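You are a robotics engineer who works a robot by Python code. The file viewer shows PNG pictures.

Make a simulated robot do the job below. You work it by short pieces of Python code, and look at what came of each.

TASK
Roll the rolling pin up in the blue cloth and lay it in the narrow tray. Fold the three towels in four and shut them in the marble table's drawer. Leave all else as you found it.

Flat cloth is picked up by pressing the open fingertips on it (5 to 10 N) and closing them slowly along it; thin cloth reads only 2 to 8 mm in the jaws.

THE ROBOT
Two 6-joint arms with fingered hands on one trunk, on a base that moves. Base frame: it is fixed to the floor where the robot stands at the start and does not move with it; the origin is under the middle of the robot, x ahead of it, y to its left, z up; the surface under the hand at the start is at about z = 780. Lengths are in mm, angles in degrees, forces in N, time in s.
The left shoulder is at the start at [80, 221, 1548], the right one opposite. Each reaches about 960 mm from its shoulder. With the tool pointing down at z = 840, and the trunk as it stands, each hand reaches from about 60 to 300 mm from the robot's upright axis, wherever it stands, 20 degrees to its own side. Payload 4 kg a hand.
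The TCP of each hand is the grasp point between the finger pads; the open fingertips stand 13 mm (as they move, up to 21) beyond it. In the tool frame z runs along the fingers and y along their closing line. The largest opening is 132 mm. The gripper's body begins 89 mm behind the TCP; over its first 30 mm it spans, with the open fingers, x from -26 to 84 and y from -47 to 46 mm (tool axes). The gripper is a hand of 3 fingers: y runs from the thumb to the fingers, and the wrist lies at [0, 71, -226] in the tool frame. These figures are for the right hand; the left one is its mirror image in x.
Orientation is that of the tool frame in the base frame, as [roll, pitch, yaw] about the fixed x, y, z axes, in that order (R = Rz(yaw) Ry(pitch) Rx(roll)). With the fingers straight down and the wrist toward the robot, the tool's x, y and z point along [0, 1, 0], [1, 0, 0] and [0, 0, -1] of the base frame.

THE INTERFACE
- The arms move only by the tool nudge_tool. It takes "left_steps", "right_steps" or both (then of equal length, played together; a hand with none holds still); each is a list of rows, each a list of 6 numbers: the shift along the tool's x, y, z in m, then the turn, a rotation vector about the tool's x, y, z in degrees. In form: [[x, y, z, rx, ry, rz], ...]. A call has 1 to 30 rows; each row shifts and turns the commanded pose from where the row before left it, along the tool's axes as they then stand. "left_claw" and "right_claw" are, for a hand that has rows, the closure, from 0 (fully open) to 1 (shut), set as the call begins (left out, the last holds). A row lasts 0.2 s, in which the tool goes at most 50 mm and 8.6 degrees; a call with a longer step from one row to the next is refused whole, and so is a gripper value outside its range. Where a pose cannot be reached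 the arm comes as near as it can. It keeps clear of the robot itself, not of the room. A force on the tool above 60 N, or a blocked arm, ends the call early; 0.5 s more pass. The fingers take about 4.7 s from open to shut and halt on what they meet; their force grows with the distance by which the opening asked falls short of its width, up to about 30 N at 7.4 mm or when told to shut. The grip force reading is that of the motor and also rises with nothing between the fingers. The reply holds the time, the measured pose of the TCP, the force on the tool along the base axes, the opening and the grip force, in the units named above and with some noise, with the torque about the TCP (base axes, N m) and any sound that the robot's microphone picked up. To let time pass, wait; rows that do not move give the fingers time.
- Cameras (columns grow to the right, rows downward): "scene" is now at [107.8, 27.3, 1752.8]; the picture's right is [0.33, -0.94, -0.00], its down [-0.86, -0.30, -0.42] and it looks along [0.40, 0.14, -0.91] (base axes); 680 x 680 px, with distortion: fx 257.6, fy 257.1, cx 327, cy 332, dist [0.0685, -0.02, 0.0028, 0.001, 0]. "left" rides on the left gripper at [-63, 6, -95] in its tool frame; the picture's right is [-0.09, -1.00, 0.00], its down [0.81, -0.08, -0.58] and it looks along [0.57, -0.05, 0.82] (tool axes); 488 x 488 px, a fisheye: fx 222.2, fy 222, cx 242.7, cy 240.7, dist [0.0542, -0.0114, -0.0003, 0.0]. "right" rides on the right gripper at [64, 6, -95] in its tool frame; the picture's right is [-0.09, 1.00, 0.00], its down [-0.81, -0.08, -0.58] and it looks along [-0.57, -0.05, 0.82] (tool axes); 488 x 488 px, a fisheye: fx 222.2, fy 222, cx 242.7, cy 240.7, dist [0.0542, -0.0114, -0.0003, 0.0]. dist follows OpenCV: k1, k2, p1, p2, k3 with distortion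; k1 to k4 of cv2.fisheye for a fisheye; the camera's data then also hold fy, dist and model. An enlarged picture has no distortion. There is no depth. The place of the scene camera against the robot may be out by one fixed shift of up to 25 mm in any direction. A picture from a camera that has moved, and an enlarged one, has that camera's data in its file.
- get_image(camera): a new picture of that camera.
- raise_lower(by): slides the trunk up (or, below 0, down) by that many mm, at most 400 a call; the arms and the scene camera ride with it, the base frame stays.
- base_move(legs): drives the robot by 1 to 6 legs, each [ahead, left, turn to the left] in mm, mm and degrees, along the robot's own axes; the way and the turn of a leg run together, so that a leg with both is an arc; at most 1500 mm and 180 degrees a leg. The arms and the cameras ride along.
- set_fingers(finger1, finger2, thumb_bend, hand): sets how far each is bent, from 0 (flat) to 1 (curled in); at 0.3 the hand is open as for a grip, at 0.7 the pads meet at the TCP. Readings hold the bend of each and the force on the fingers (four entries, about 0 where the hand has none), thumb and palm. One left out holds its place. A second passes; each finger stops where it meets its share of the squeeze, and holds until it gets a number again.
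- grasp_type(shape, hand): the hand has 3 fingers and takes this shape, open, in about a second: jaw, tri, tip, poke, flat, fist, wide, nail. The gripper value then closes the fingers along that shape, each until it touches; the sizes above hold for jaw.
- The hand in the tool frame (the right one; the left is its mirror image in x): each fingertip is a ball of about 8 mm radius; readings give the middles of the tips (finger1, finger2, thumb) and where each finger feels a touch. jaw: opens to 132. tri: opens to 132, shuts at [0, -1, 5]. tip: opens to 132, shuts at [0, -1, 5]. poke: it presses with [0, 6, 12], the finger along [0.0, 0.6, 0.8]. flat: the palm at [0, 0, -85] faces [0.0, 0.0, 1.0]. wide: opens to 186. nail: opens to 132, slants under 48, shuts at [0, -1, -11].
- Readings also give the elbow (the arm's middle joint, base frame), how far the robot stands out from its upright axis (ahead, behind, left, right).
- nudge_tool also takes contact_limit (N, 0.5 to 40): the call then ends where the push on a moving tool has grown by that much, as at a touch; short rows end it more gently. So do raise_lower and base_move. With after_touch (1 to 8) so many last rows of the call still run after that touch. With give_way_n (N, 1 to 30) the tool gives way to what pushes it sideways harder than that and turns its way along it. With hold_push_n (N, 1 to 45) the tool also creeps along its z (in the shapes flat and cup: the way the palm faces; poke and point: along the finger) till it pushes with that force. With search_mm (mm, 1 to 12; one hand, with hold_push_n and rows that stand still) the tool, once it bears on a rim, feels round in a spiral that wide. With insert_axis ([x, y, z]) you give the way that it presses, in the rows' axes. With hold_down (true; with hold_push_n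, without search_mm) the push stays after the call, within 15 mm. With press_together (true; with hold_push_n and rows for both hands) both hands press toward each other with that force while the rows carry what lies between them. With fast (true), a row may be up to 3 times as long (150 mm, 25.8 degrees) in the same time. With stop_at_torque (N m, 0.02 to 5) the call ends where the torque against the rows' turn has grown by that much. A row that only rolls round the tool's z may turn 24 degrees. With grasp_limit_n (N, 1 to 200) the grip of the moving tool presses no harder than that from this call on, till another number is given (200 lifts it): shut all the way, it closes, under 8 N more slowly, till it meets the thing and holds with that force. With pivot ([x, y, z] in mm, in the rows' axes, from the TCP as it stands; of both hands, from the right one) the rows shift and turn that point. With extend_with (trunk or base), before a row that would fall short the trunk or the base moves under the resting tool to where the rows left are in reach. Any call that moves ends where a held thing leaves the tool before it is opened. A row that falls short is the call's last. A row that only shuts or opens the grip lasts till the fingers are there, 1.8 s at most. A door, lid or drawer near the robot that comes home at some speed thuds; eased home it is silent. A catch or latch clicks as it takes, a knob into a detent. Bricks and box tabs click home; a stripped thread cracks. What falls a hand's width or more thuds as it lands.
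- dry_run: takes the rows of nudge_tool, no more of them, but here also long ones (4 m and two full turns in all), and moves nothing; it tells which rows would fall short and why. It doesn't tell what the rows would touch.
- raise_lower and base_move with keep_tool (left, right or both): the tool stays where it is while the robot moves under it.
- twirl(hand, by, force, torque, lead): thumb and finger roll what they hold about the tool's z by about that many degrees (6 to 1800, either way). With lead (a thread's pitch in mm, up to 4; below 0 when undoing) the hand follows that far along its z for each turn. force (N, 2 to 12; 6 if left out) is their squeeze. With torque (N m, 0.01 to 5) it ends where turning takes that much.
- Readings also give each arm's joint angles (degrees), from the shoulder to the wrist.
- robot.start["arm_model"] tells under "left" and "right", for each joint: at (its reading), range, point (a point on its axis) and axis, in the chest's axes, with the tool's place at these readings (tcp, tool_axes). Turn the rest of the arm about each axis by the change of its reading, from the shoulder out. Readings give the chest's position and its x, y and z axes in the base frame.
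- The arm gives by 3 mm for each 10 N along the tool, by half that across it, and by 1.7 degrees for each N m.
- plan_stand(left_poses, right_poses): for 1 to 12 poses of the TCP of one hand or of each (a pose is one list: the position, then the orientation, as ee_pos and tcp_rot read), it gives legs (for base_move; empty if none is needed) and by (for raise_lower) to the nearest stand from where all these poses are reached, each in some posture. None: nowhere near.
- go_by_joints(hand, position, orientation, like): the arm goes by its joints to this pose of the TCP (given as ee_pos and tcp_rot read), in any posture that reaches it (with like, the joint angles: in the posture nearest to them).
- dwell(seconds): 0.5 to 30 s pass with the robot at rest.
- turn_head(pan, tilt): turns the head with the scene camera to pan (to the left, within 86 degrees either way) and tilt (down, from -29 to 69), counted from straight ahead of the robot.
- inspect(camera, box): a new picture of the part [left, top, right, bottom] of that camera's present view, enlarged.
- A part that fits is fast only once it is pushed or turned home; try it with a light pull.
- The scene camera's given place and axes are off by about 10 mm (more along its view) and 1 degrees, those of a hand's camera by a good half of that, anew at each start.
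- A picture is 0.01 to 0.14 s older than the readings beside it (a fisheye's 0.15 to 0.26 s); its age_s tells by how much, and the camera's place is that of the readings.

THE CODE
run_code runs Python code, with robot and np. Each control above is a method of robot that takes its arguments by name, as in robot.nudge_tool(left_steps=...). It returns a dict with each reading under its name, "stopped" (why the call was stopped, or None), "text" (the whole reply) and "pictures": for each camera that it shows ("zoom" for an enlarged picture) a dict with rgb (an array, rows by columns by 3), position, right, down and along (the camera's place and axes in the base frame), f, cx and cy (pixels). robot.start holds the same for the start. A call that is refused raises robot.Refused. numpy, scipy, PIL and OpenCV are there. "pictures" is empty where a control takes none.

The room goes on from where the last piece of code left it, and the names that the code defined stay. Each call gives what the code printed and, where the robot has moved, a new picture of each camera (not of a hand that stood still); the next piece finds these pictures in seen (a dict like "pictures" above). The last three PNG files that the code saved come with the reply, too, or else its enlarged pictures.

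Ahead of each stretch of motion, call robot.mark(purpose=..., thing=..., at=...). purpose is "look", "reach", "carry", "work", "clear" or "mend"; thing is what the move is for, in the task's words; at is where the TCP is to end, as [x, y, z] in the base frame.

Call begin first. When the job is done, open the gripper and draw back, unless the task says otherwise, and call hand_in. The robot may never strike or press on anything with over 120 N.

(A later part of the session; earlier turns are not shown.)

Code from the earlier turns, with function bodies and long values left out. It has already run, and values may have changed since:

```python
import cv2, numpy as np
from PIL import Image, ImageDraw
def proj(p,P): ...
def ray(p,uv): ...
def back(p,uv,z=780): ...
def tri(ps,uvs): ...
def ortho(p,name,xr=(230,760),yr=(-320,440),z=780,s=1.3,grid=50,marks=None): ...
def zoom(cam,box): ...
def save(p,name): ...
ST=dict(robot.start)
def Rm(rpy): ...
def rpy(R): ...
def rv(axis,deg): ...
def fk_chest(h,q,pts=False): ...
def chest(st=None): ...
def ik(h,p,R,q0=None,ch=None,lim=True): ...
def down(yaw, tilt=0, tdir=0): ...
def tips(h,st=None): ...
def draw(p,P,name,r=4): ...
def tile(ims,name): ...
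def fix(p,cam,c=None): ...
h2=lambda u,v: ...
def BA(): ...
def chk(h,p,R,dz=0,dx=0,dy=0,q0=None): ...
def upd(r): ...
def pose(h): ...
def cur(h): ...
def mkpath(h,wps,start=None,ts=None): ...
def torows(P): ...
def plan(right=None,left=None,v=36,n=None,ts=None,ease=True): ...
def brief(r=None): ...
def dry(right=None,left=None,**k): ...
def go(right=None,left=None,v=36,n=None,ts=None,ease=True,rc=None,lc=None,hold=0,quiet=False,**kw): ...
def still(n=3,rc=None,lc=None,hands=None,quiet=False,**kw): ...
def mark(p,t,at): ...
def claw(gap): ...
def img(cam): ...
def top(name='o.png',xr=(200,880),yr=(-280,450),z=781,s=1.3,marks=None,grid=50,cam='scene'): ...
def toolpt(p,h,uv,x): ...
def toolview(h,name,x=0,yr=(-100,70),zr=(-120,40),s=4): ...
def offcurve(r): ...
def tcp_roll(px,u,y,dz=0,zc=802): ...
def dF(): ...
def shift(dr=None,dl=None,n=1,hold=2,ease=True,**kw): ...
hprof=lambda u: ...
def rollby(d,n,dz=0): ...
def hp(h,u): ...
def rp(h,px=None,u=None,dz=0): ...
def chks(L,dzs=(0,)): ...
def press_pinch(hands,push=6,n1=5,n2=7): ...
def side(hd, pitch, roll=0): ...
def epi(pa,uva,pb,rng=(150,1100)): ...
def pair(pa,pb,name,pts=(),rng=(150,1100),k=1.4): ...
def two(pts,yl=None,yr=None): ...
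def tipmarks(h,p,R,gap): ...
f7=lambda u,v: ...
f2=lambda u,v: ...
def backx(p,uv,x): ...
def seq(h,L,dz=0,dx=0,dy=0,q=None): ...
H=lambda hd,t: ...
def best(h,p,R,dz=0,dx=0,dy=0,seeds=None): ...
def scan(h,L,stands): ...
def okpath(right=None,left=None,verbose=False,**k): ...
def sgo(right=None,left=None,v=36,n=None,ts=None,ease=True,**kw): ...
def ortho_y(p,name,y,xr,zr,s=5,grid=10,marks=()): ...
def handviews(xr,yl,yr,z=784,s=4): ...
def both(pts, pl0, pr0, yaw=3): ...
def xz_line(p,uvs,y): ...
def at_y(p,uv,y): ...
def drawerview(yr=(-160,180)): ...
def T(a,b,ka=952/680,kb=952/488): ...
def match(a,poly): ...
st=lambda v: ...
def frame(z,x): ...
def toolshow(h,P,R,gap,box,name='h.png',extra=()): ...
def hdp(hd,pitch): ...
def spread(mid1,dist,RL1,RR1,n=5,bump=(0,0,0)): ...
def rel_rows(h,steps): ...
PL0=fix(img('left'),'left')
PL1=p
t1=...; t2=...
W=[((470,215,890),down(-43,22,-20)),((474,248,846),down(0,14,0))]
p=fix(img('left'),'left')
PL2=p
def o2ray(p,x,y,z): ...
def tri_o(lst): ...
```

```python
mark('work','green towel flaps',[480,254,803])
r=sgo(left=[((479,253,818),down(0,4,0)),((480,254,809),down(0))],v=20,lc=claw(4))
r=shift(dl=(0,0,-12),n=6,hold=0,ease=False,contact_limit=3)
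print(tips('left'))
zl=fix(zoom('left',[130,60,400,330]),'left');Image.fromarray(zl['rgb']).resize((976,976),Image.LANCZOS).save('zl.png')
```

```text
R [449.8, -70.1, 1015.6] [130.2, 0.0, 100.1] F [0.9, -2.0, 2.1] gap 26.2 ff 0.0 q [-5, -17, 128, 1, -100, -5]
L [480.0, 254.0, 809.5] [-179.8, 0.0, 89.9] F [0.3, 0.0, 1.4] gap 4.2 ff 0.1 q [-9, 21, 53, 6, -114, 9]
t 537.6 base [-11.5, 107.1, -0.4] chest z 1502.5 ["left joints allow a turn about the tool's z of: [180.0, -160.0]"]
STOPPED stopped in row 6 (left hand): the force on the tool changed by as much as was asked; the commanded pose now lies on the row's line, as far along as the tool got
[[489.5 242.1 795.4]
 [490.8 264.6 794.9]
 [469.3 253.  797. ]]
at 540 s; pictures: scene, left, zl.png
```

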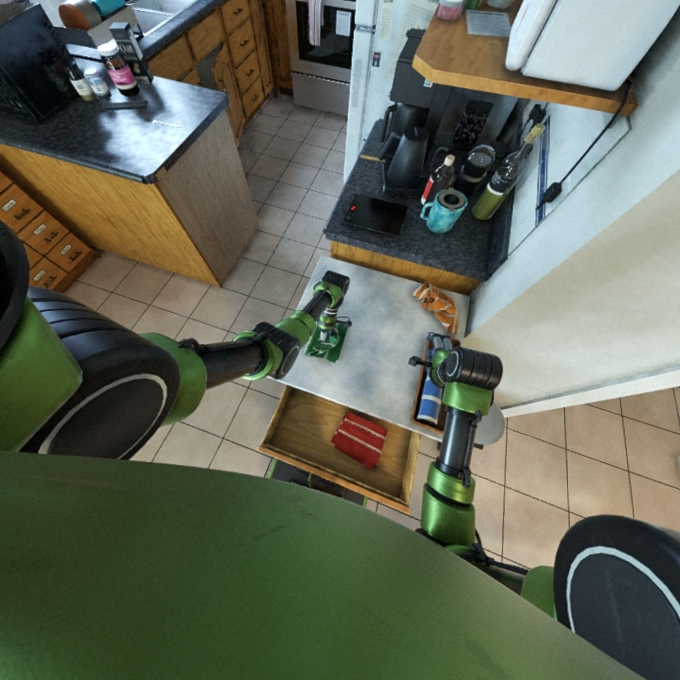

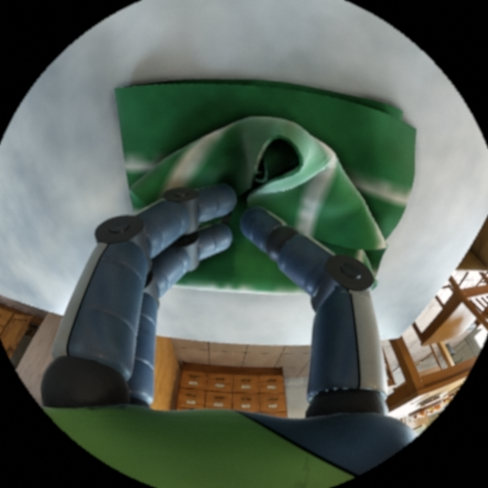

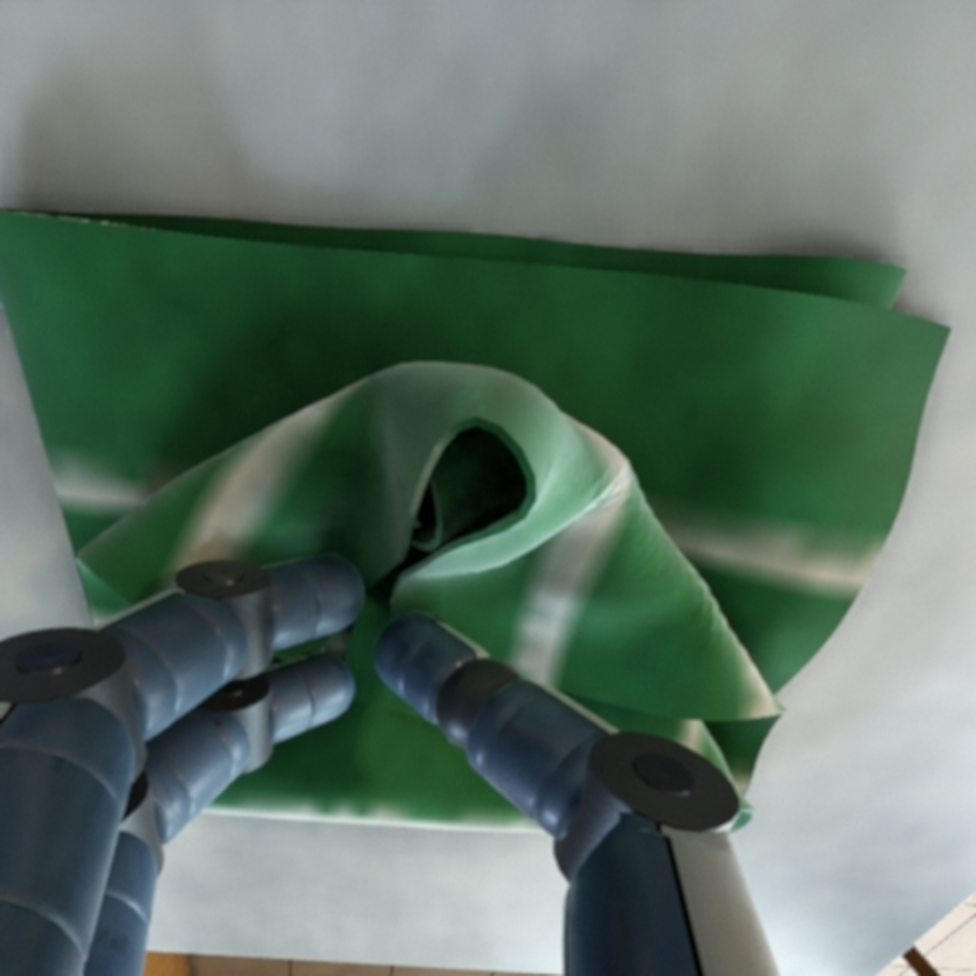

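```python
print(ST['left_wrist_force'],pose('left')[0],ST['left_finger forces'])
r=shift(dl=(0,-7,1.0),n=11,hold=0,ease=False,lc=claw(66))
print(tips('left'),ST['left_finger forces'])
zl=fix(zoom('left',[110,50,430,370]),'left');Image.fromarray(zl['rgb']).resize((976,976),Image.LANCZOS).save('zl.png')
```

```text
[0.7, 0.9, 3.2] [480.5 253.2 800.3] [0.0, 0.0, 0.0, 0.0, 0.0, 0.0]
[[490.7 235.4 796.1]
 [490.8 258.7 795.6]
 [469.3 247.1 797.7]] [0.1, 0.0, 0.0, 0.1, 0.0, 0.0]
at 542 s; pictures: scene, left, zl.png
```

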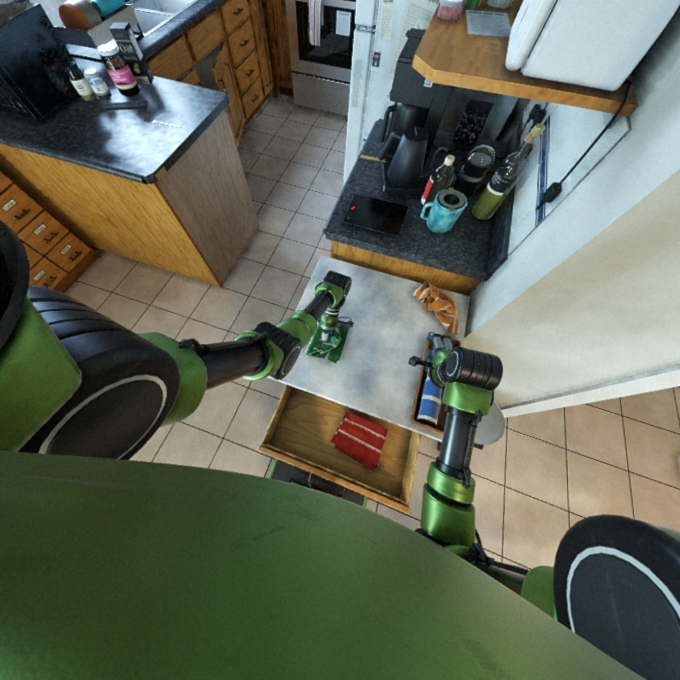

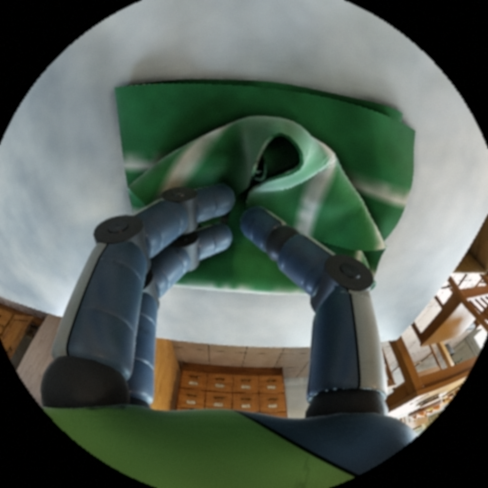

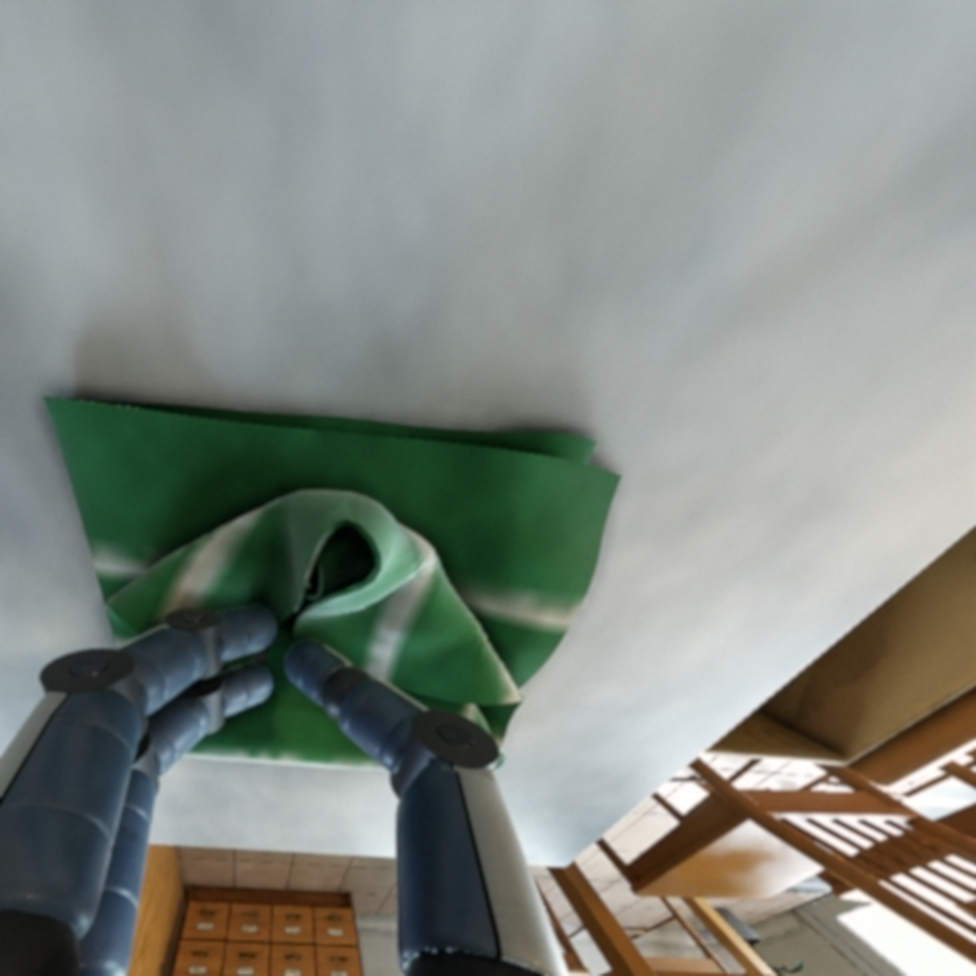

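```python
r=still(10,lc=claw(64))
print(tips('left'),ST['left_finger forces'])
zl=fix(zoom('left',[94,90,394,390]),'left');Image.fromarray(zl['rgb']).resize((976,976),Image.LANCZOS).save('zl.png')
```

```text
R [449.9, -70.1, 1015.5] [130.3, 0.0, 100.1] F [0.6, -2.1, 1.9] gap 26.2 ff 0.1 q [-5, -17, 128, 1, -100, -5]
L [480.3, 247.2, 800.7] [-179.9, 0.0, 89.9] F [0.3, 0.4, 0.9] gap 63.3 ff 0.1 q [-9, 22, 50, 6, -112, 10]
t 545.1 base [-11.5, 107.1, -0.4] chest z 1502.5 ["left joints allow a turn about the tool's z of: [180.0, -160.0]"]
[[520.3 235.1 795.3]
 [519.7 259.1 794.9]
 [439.4 247.5 797.2]] [0.0, 0.0, 0.0, 0.0, 0.0, 0.1]
at 545 s; pictures: scene, left, zl.png
```

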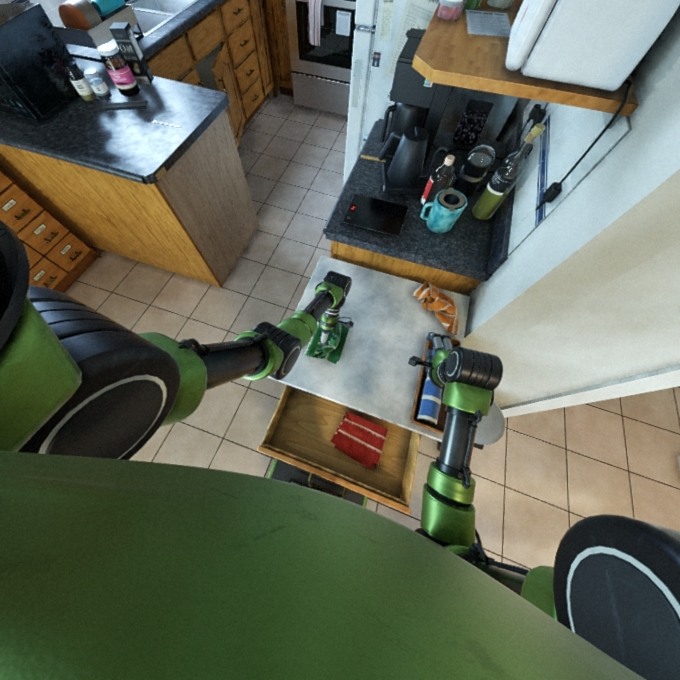

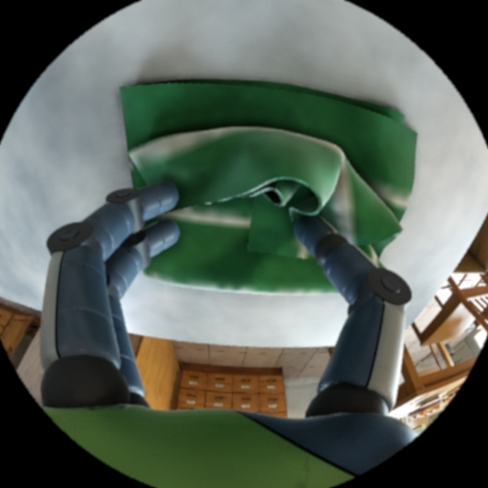

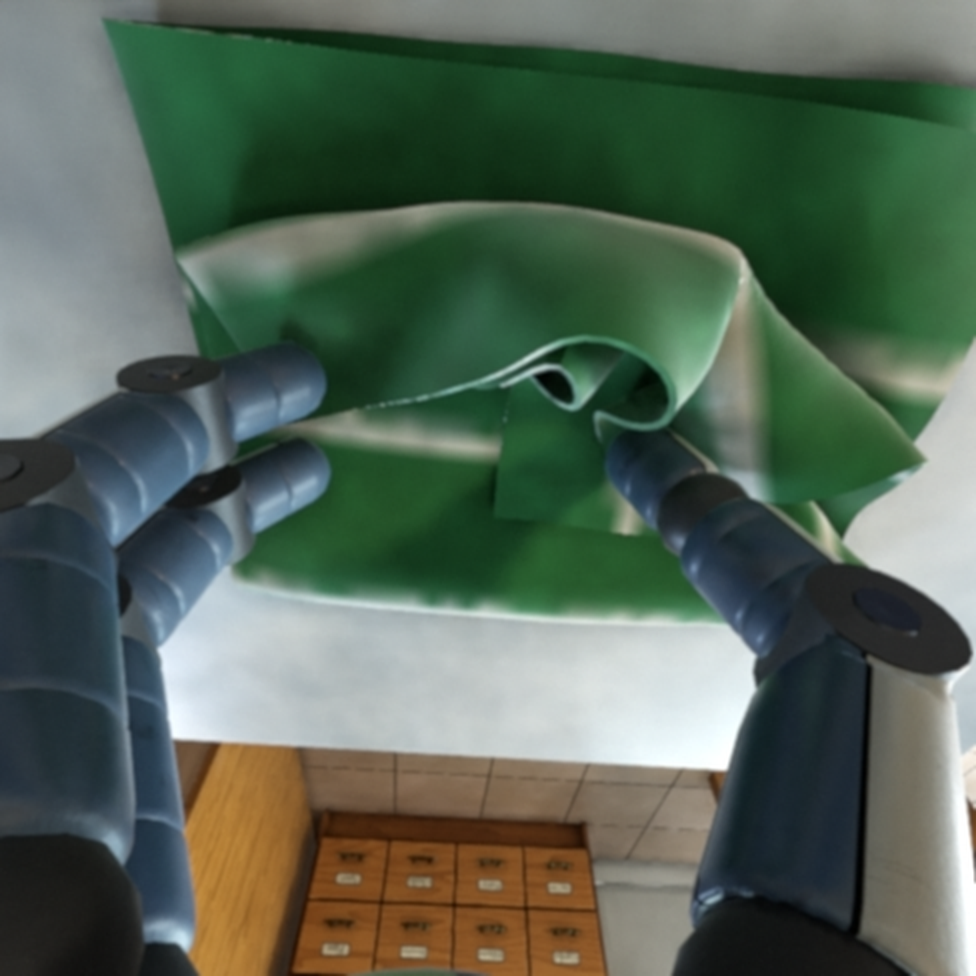

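```python
r=shift(dl=(-4,-10,0),n=9,hold=0,ease=False,left_claw=claw(112));brief(r)
print(tips('left'),ST['left_finger forces'])
zl=fix(zoom('left',[84,80,404,400]),'left');Image.fromarray(zl['rgb']).resize((976,976),Image.LANCZOS).save('zl.png')
top('o.png',xr=(330,620),yr=(120,400),z=790,s=3.2,grid=25)
```

```text
R [449.9, -70.2, 1015.5] [130.3, 0.0, 100.1] F [0.8, -2.0, 1.9] gap 26.2 ff 0.1 q [-5, -17, 128, 1, -100, -5]
L [476.6, 237.3, 800.1] [-179.9, -0.1, 89.9] F [0.2, 0.7, 1.3] gap 112.3 ff 0.1 q [-11, 22, 50, 7, -111, 11]
t 547.4 base [-11.5, 107.1, -0.4] chest z 1502.5 ["left joints allow a turn about the tool's z of: [180.0, -160.0]"]
[[540.3 225.5 794.7]
 [540.8 249.7 793.7]
 [411.4 237.4 797.3]] [0.0, 0.0, 0.0, 0.0, 0.0, 0.0]
at 547 s; pictures: scene, left, zl.png, o.png
```

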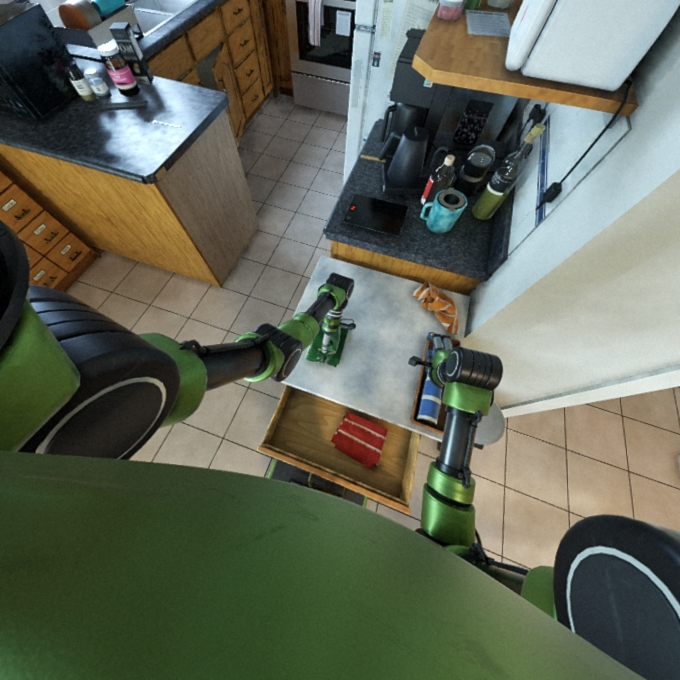

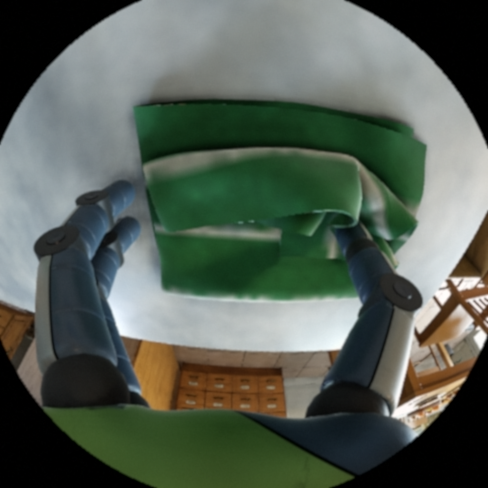

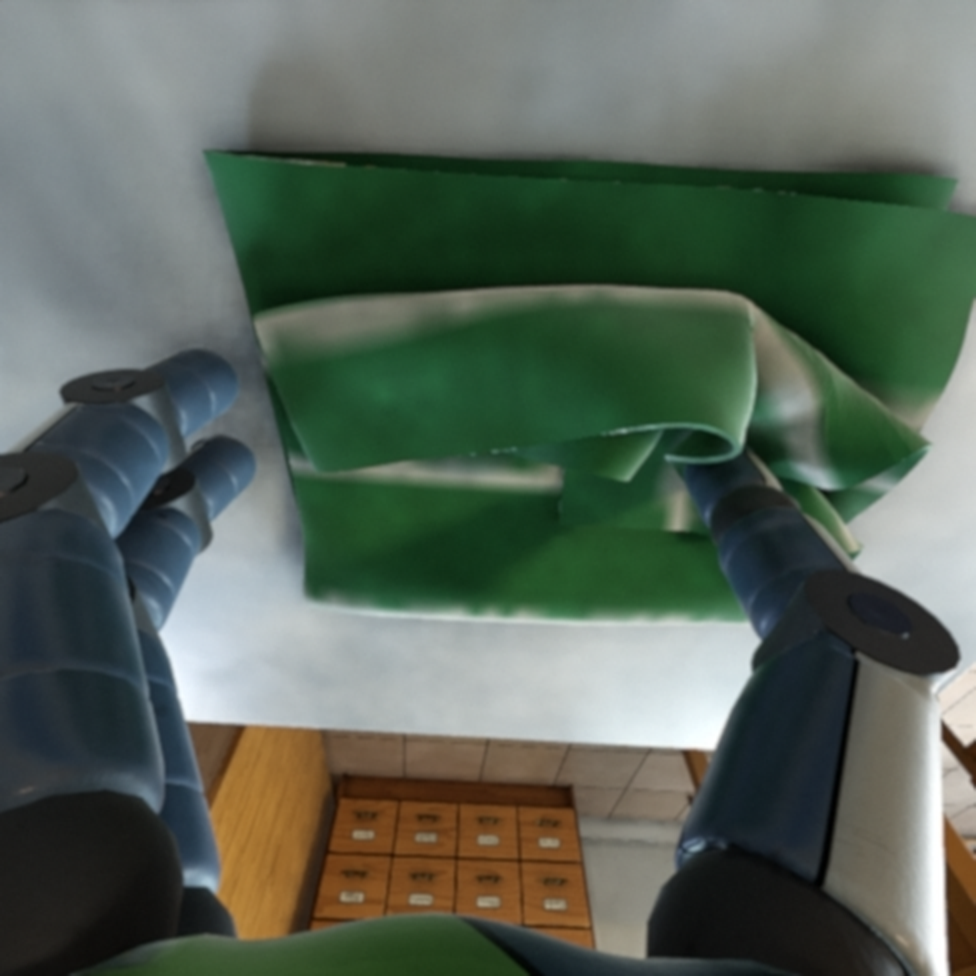

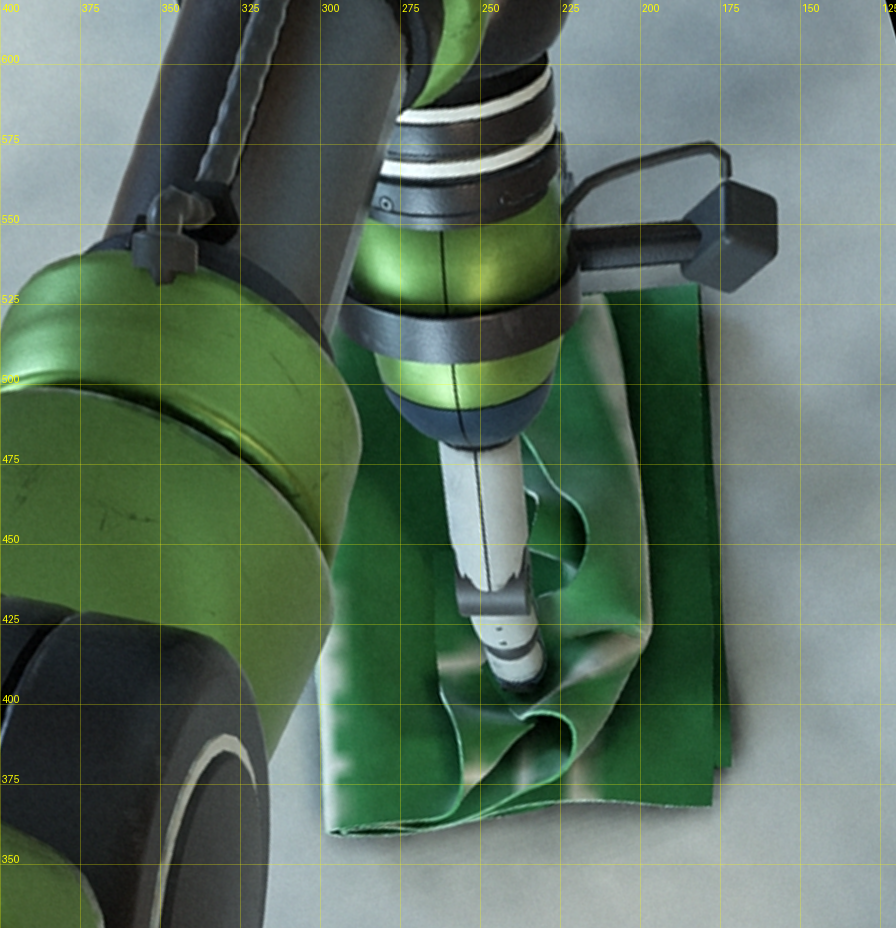

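```python
mark('reach','green towel',[446,262,815])
W=[((474,239,814),down(0,3,0)),((462,250,828),down(0,9,0)),((448,262,826),down(0,10,0))]
r=sgo(left=W,v=14,lc=claw(64),hold=3)
p=fix(img('left'),'left');PL3=p
ortho(p,'o.png',xr=(330,560),yr=(150,350),z=792,s=4.5,grid=20,marks=[tuple(t[:2]) for t in tips('left')])
print(tips('left'))
```

```text
R [450.0, -70.1, 1015.5] [130.3, 0.0, 100.1] F [1.0, -2.3, 2.0] gap 26.2 ff 0.0 q [-5, -17, 128, 1, -100, -5]
L [448.3, 261.8, 826.3] [169.9, 0.1, 89.9] F [0.4, 0.3, 1.0] gap 64.0 ff 0.0 q [-9, 6, 78, 5, -114, 10]
t 549.5 base [-11.5, 107.1, -0.4] chest z 1502.5 ["left joints allow a turn about the tool's z of: [180.0, -160.0]"]
[[488.7 250.  828.7]
 [488.5 274.1 827.3]
 [407.7 262.1 814.8]]
at 550 s; pictures: scene, left, o.png
```

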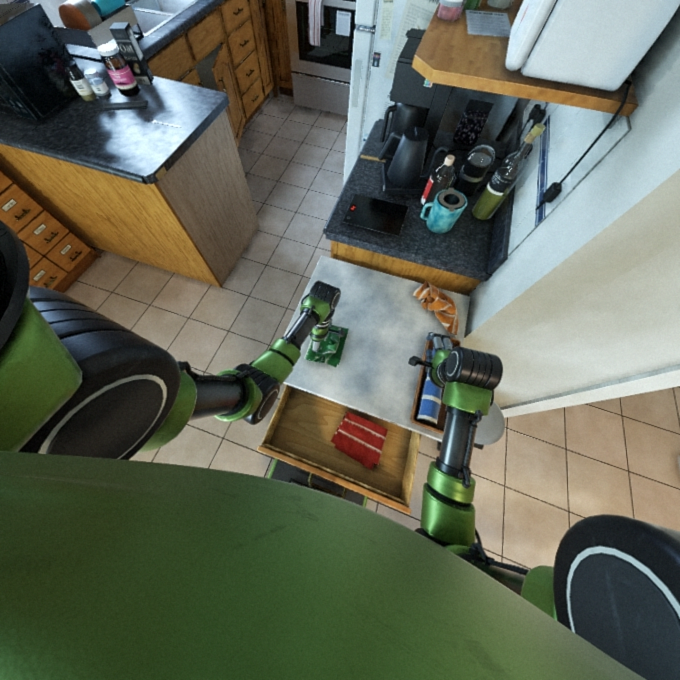

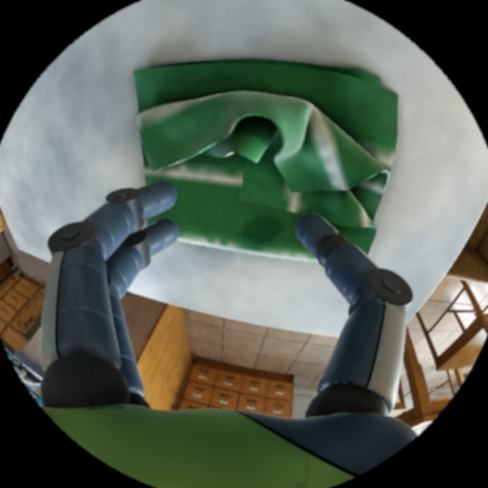

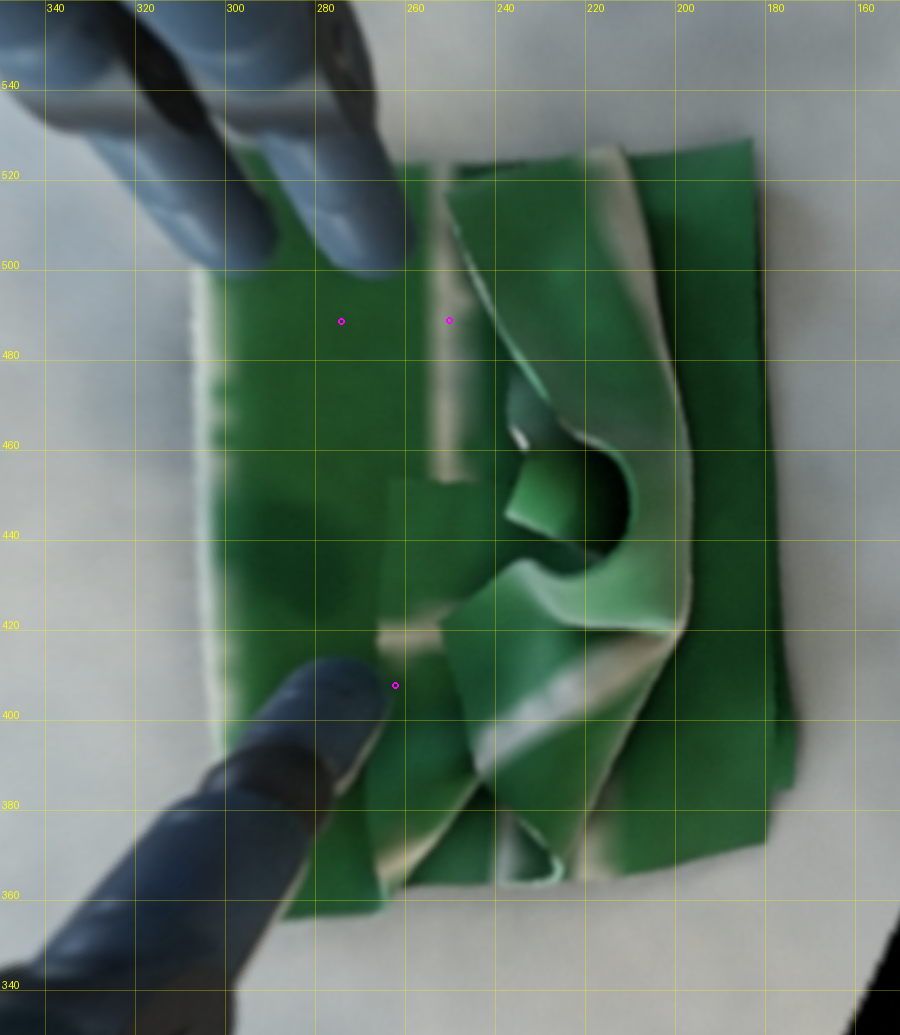

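```python
print(okpath(left=[((446,258,806),down(0,1.5,0)),((446,258,797),down(0,1.5,0)),((446,402,797),down(0,1.5,0))],verbose=True))
scan('left',{'a':((446,258,797),down(0)),'b':((446,402,797),down(0)),'c':((446,425,792),H(-88,74)),'d':((446,470,800),H(-88,74))},[(0,0,0),(-90,0,0)])
top('o.png',xr=(300,620),yr=(140,480),z=780,s=2.8,grid=25)
```

```text
8 rows: left hand would fall short: row 2 (row 2: joint 5 at its end (1 is at the shoulder); short by 10.0 mm and 5.0 degrees; another posture of the arm reaches the last pose; with extend_with the robot looks for a place from which the rows are in reach)
left fingertips at the last pose, as now bent (base frame): [[486.0, 391.0, 793.0], [486.0, 415.0, 792.0], [405.0, 403.0, 792.0]]
False
stand dz,dx,dy (0, 0, 0)
   a      [  -9.   16.   59.    6. -114.    9.] 0
   b      [  10.   16.   58.   -7. -114.  -10.] 0
   c      [  38.   33.   12.   28.  -67. -141.] 24
   d      [  42.   35.   12.   26.  -69. -143.] 34
stand dz,dx,dy (-90, 0, 0)
   a      [  -9.   11.   72.    7. -115.   11.] 71
   b      [  10.   11.   71.   -7. -115.  -12.] 71
   c      [  38.   21.   49.   27.  -91. -131.] 0
   d      [  43.   27.   40.   25.  -91. -135.] 0
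at 550 s; pictures: scene, o.png
```

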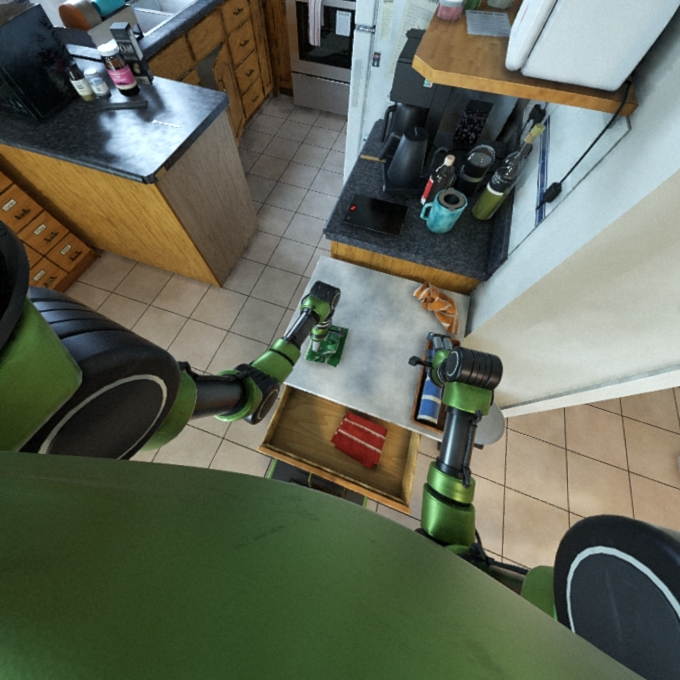

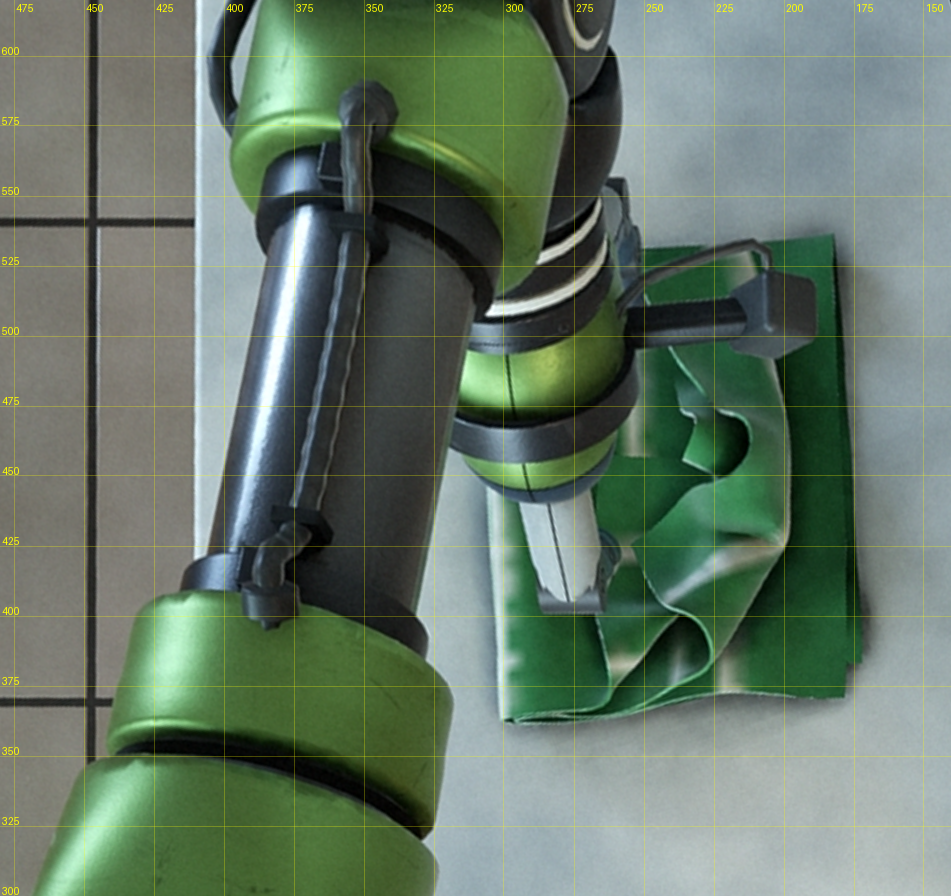

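```python
W=[((450,259,813),down(0,6.5,0)),((452,258,803),down(0,3,0))]
r=sgo(left=W,v=6,lc=claw(32),hold=2)
if r:
    mark('work','green towel',[452,401,796])
    r=shift(dl=(0,0,-9),n=5,hold=0,ease=False,contact_limit=3);brief(r);print(tips('left'))
    print(okpath(left=[(pose('left')[0]+[0,143,0],pose('left')[1])],verbose=True))
```

```text
R [449.8, -70.1, 1015.6] [130.2, 0.0, 100.1] F [0.7, -1.6, 2.0] gap 26.2 ff 0.1 q [-5, -17, 128, 1, -100, -5]
L [451.2, 258.1, 803.3] [176.8, 0.0, 89.9] F [0.0, 0.4, 0.8] gap 31.8 ff 0.0 q [-9, 13, 64, 6, -114, 10]
t 551.8 base [-11.5, 107.1, -0.4] chest z 1502.5 ["left joints allow a turn about the tool's z of: [180.0, -160.0]"]
STOPPED stopped in row 5 (left hand): the force on the tool changed by as much as was asked; the commanded pose now lies on the row's line, as far along as the tool got
STOPPED stopped in row 5 (left hand): the force on the tool changed by as much as was asked; the commanded pose now lies on the row's line, as far along as the tool got
R [450.2, -70.0, 1015.4] [130.3, 0.0, 100.1] F [0.7, -1.9, 2.4] gap 26.2 ff 0.1 q [-5, -17, 128, 1, -100, -5]
L [451.5, 258.0, 799.2] [176.9, 0.0, 89.9] F [-0.1, 0.4, 2.4] gap 32.2 ff 0.1 q [-9, 13, 63, 6, -113, 9]
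t 553.4 base [-11.5, 107.1, -0.4] chest z 1502.5 ["left joints allow a turn about the tool's z of: [180.0, -160.0]", "stopped in row 5 (left hand): the force on the tool changed by as much as was asked; the commanded pose now lies on the row's line, as far along as the tool got"]
[[475.2 245.8 795.2]
 [474.7 269.7 795.9]
 [427.2 258.9 793.5]]
6 rows: every row is in reach
left fingertips at the last pose, as now bent (base frame): [[476.0, 390.0, 795.0], [476.0, 414.0, 795.0], [427.0, 402.0, 793.0]]
True
at 553 s; pictures: scene, left
```

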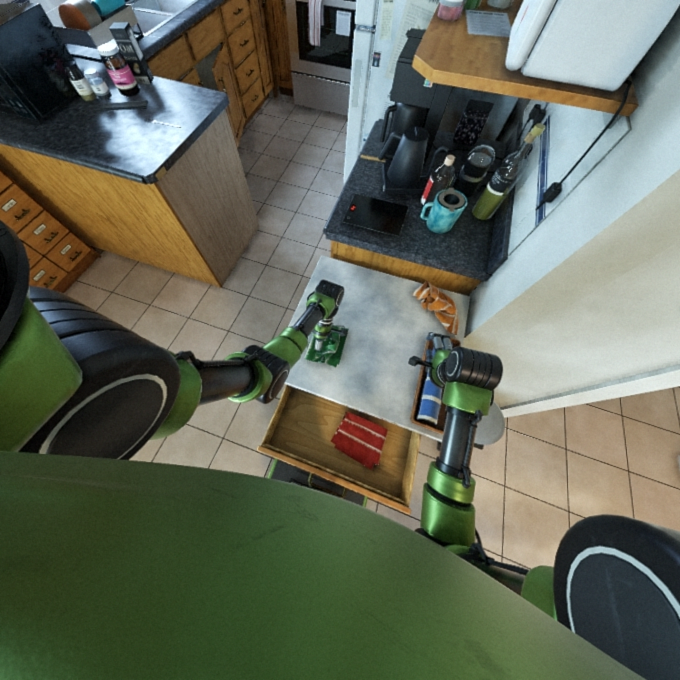

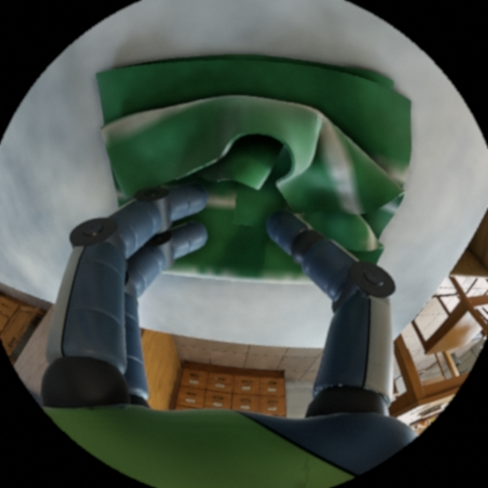

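```python
r=sgo(left=[((451.5,258,797.2),down(0,0,0))],n=2,ease=False)
if r:
    print(tips('left'))
    ok=okpath(left=[(pose('left')[0]+[0,143,0],pose('left')[1])],verbose=True)
    if ok:
        R=pose('left')[1];w=np.array([0,.3,.7]+[1]*9+[.7,.3]);w=w/w.sum()
        rows=[list(map(float,np.r_[R.T@np.array([0,143*k,0])/1000,0,0,0])) for k in w]
        r=upd(robot.nudge_tool(left_steps=rows,hold_push_n=3.5));brief(r);print(tips('left'))
p=fix(img('left'),'left')
ortho(p,'o.png',xr=(330,560),yr=(290,490),z=790,s=4.5,grid=20,marks=[tuple(t[:2]) for t in tips('left')])
```

```text
R [450.0, -70.1, 1015.5] [130.3, 0.0, 100.1] F [0.6, -2.0, 2.3] gap 26.2 ff 0.0 q [-5, -17, 128, 1, -100, -5]
L [451.8, 258.1, 798.0] [-180.0, 0.1, 90.0] F [1.2, 0.2, 4.2] gap 30.8 ff 0.0 q [-9, 16, 59, 6, -114, 9]
t 554.2 base [-11.5, 107.1, -0.4] chest z 1502.6 ["left joints allow a turn about the tool's z of: [180.0, -160.0]"]
[[475.3 245.9 792.7]
 [474.8 269.8 793.4]
 [427.2 259.  793.6]]
6 rows: every row is in reach
left fingertips at the last pose, as now bent (base frame): [[475.0, 390.0, 792.0], [475.0, 414.0, 792.0], [426.0, 402.0, 793.0]]
R [449.8, -69.9, 1015.6] [130.3, 0.0, 100.1] F [0.5, -1.8, 2.3] gap 26.2 ff 0.1 q [-5, -17, 128, 1, -100, -5]
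L [450.8, 401.2, 797.9] [-179.9, 0.1, 90.0] F [-0.1, 0.0, 2.6] gap 31.8 ff 0.2 q [9, 16, 58, -6, -114, -10]
t 557.6 base [-11.5, 107.1, -0.4] chest z 1502.5 ["left joints allow a turn about the tool's z of: [160.0, -180.0]"]
[[474.3 389.  792.6]
 [473.8 412.9 793.2]
 [426.2 402.1 793.5]]
at 558 s; pictures: scene, left, o.png
```

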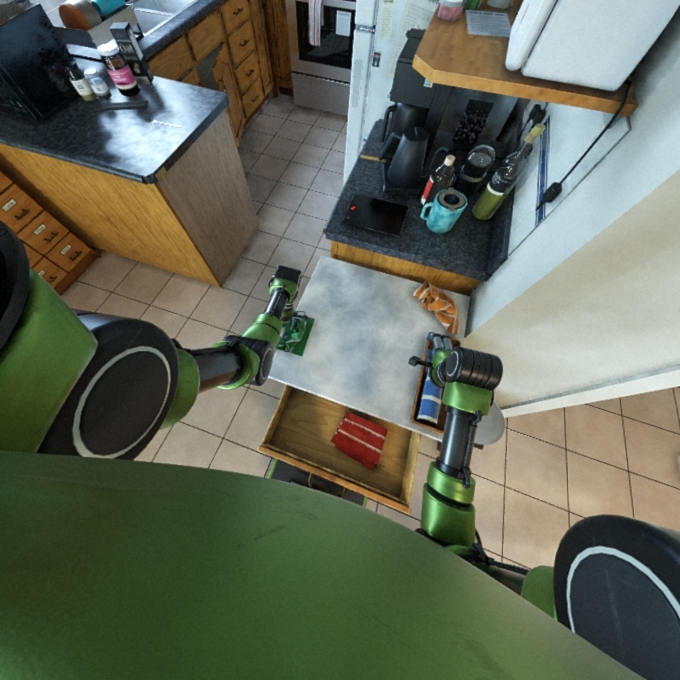

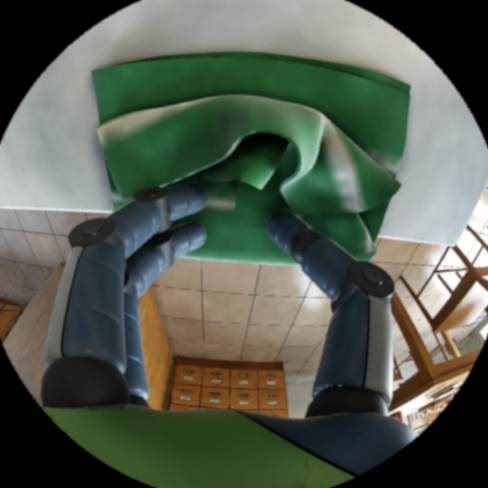

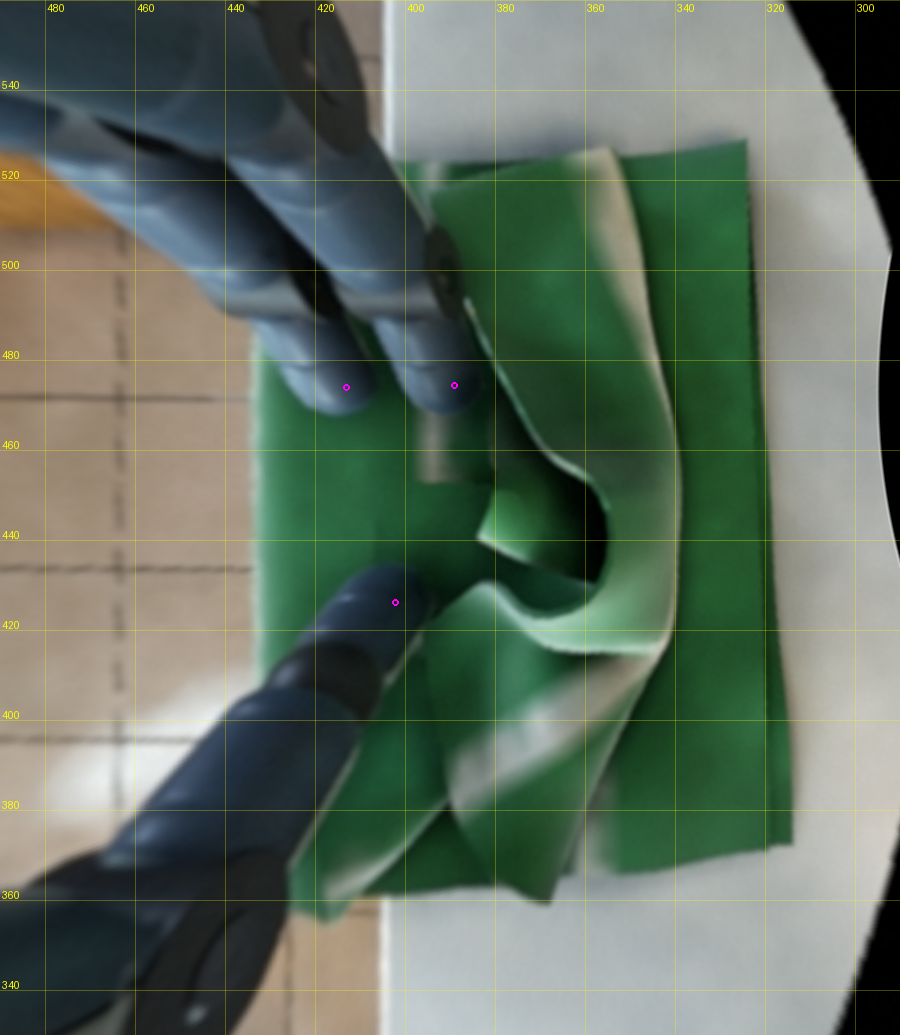

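```python
mark('reach','green towel',[443,492,790])
W=[((451,402,815),down(0,8,0)),((448,425,858),down(-25,32,-30)),((443,492,882),H(-88,74))]
r=sgo(left=W,lc=claw(56))
if r:
    r=upd(robot.raise_lower(by=-90));brief(r);print(tips('left'))
    PLs=fix(img('left'),'left');ps=fix(img('scene'),'scene')
    top('o.png',xr=(300,620),yr=(280,600),z=780,s=2.8,grid=25,marks=[tuple(t[:2]) for t in tips('left')])
```

```text
R [449.8, -69.1, 1015.8] [130.3, 0.1, 100.1] F [1.0, -2.1, 2.4] gap 26.2 ff 0.0 q [-5, -17, 128, 1, -100, -5]
L [443.3, 492.6, 880.7] [105.9, 0.2, 2.2] F [1.1, 0.0, 1.6] gap 56.3 ff 0.1 q [45, 32, 31, 24, -87, -139]
t 562.2 base [-11.5, 107.1, -0.4] chest z 1502.5 ["left joints allow a turn about the tool's z of: [30.0, -10.0]"]
R [449.8, -69.0, 926.4] [130.2, 0.1, 100.1] F [0.4, -2.1, 2.7] gap 26.2 ff 0.0 q [-5, -17, 128, 1, -100, -5]
L [443.5, 492.9, 791.2] [106.0, 0.2, 2.3] F [0.3, 0.5, 0.9] gap 56.3 ff 0.0 q [45, 31, 32, 24, -88, -139]
t 563.9 base [-11.5, 107.1, -0.4] chest z 1412.4 []
[[432.8 477.6 824.6]
 [456.  478.7 823.9]
 [443.5 499.7 754.4]]
at 564 s; pictures: scene, right, left, o.png
```

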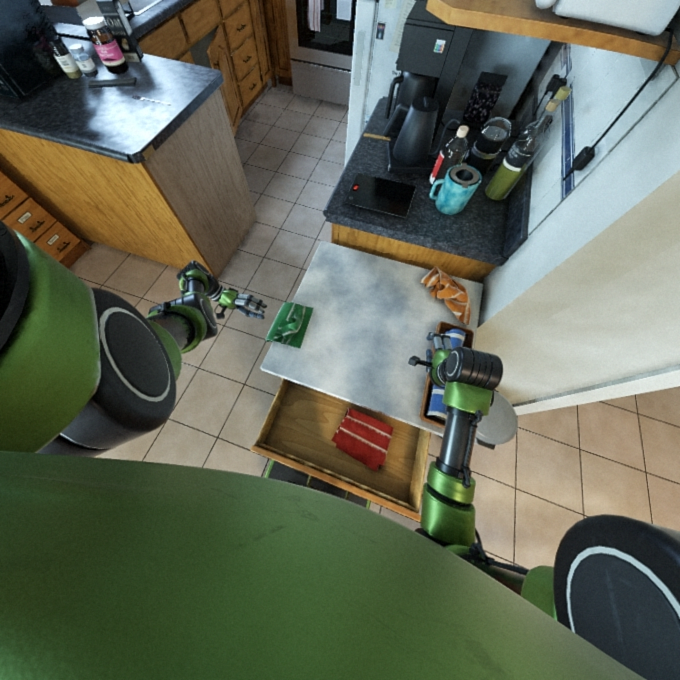

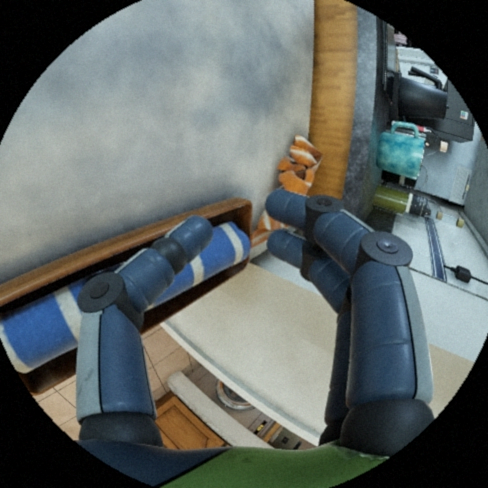

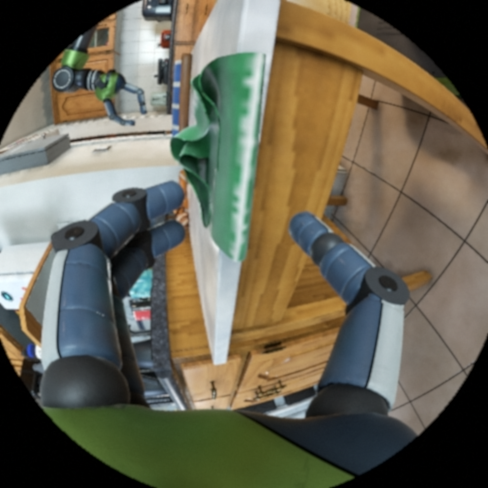

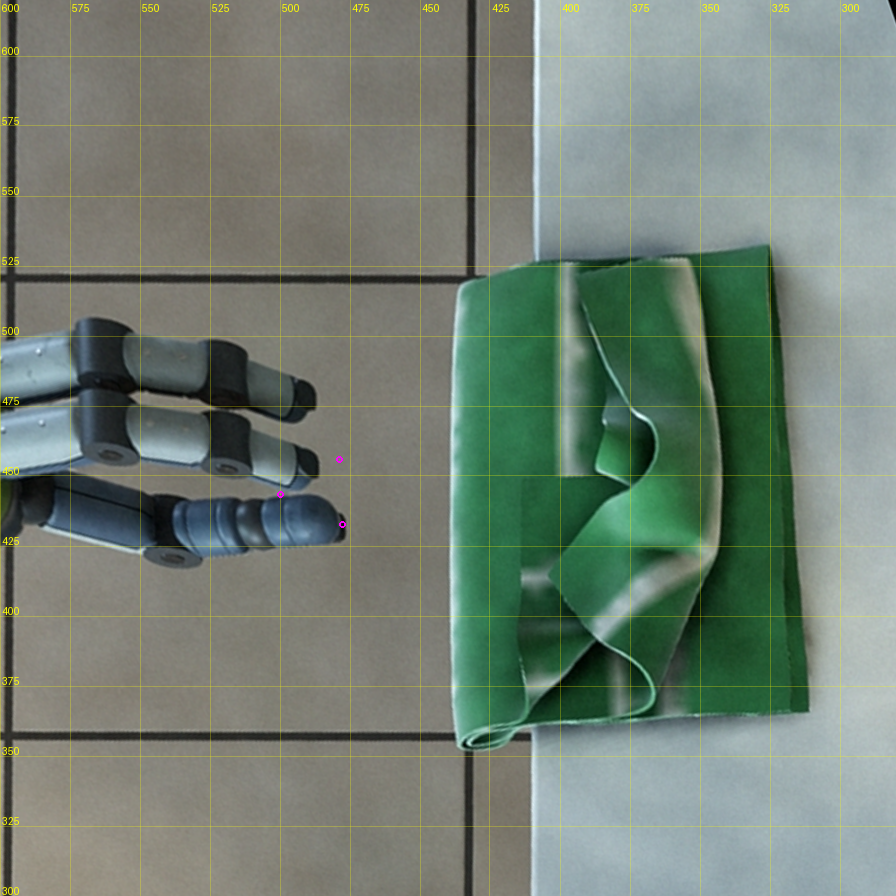

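```python
zl=fix(zoom('left',[120,40,360,280]),'left')
I=Image.fromarray(zl['rgb']).resize((976,976),Image.LANCZOS);D=ImageDraw.Draw(I);k=976/zl['rgb'].shape[1]
c=np.array(ps['position'])
# scene rays through fold corners, drawn in the hand view
for (x,y),col in [((519,436),(255,0,255)),((353,434),(255,255,0)),((440,439),(0,255,255))]:
    for z in range(750,791,10):
        X=c+(np.array([x,y,780])-c)*(z-c[2])/(780-c[2]);u=proj(zl,[X])[0]*k
        D.ellipse([u[0]-3,u[1]-3,u[0]+3,u[1]+3],outline=col,width=2);D.text((u[0]+4,u[1]+4),'%d'%z,fill=col)
        print(X.round(),end=' ')
    print()
I.save('h.png')
```

```text
[534. 447. 750.] [529. 444. 760.] [524. 440. 770.] [519. 436. 780.] [514. 432. 790.] 
[362. 445. 750.] [359. 441. 760.] [356. 438. 770.] [353. 434. 780.] [350. 430. 790.] 
[452. 450. 750.] [448. 447. 760.] [444. 443. 770.] [440. 439. 780.] [436. 435. 790.]
at 564 s; pictures: h.png
```

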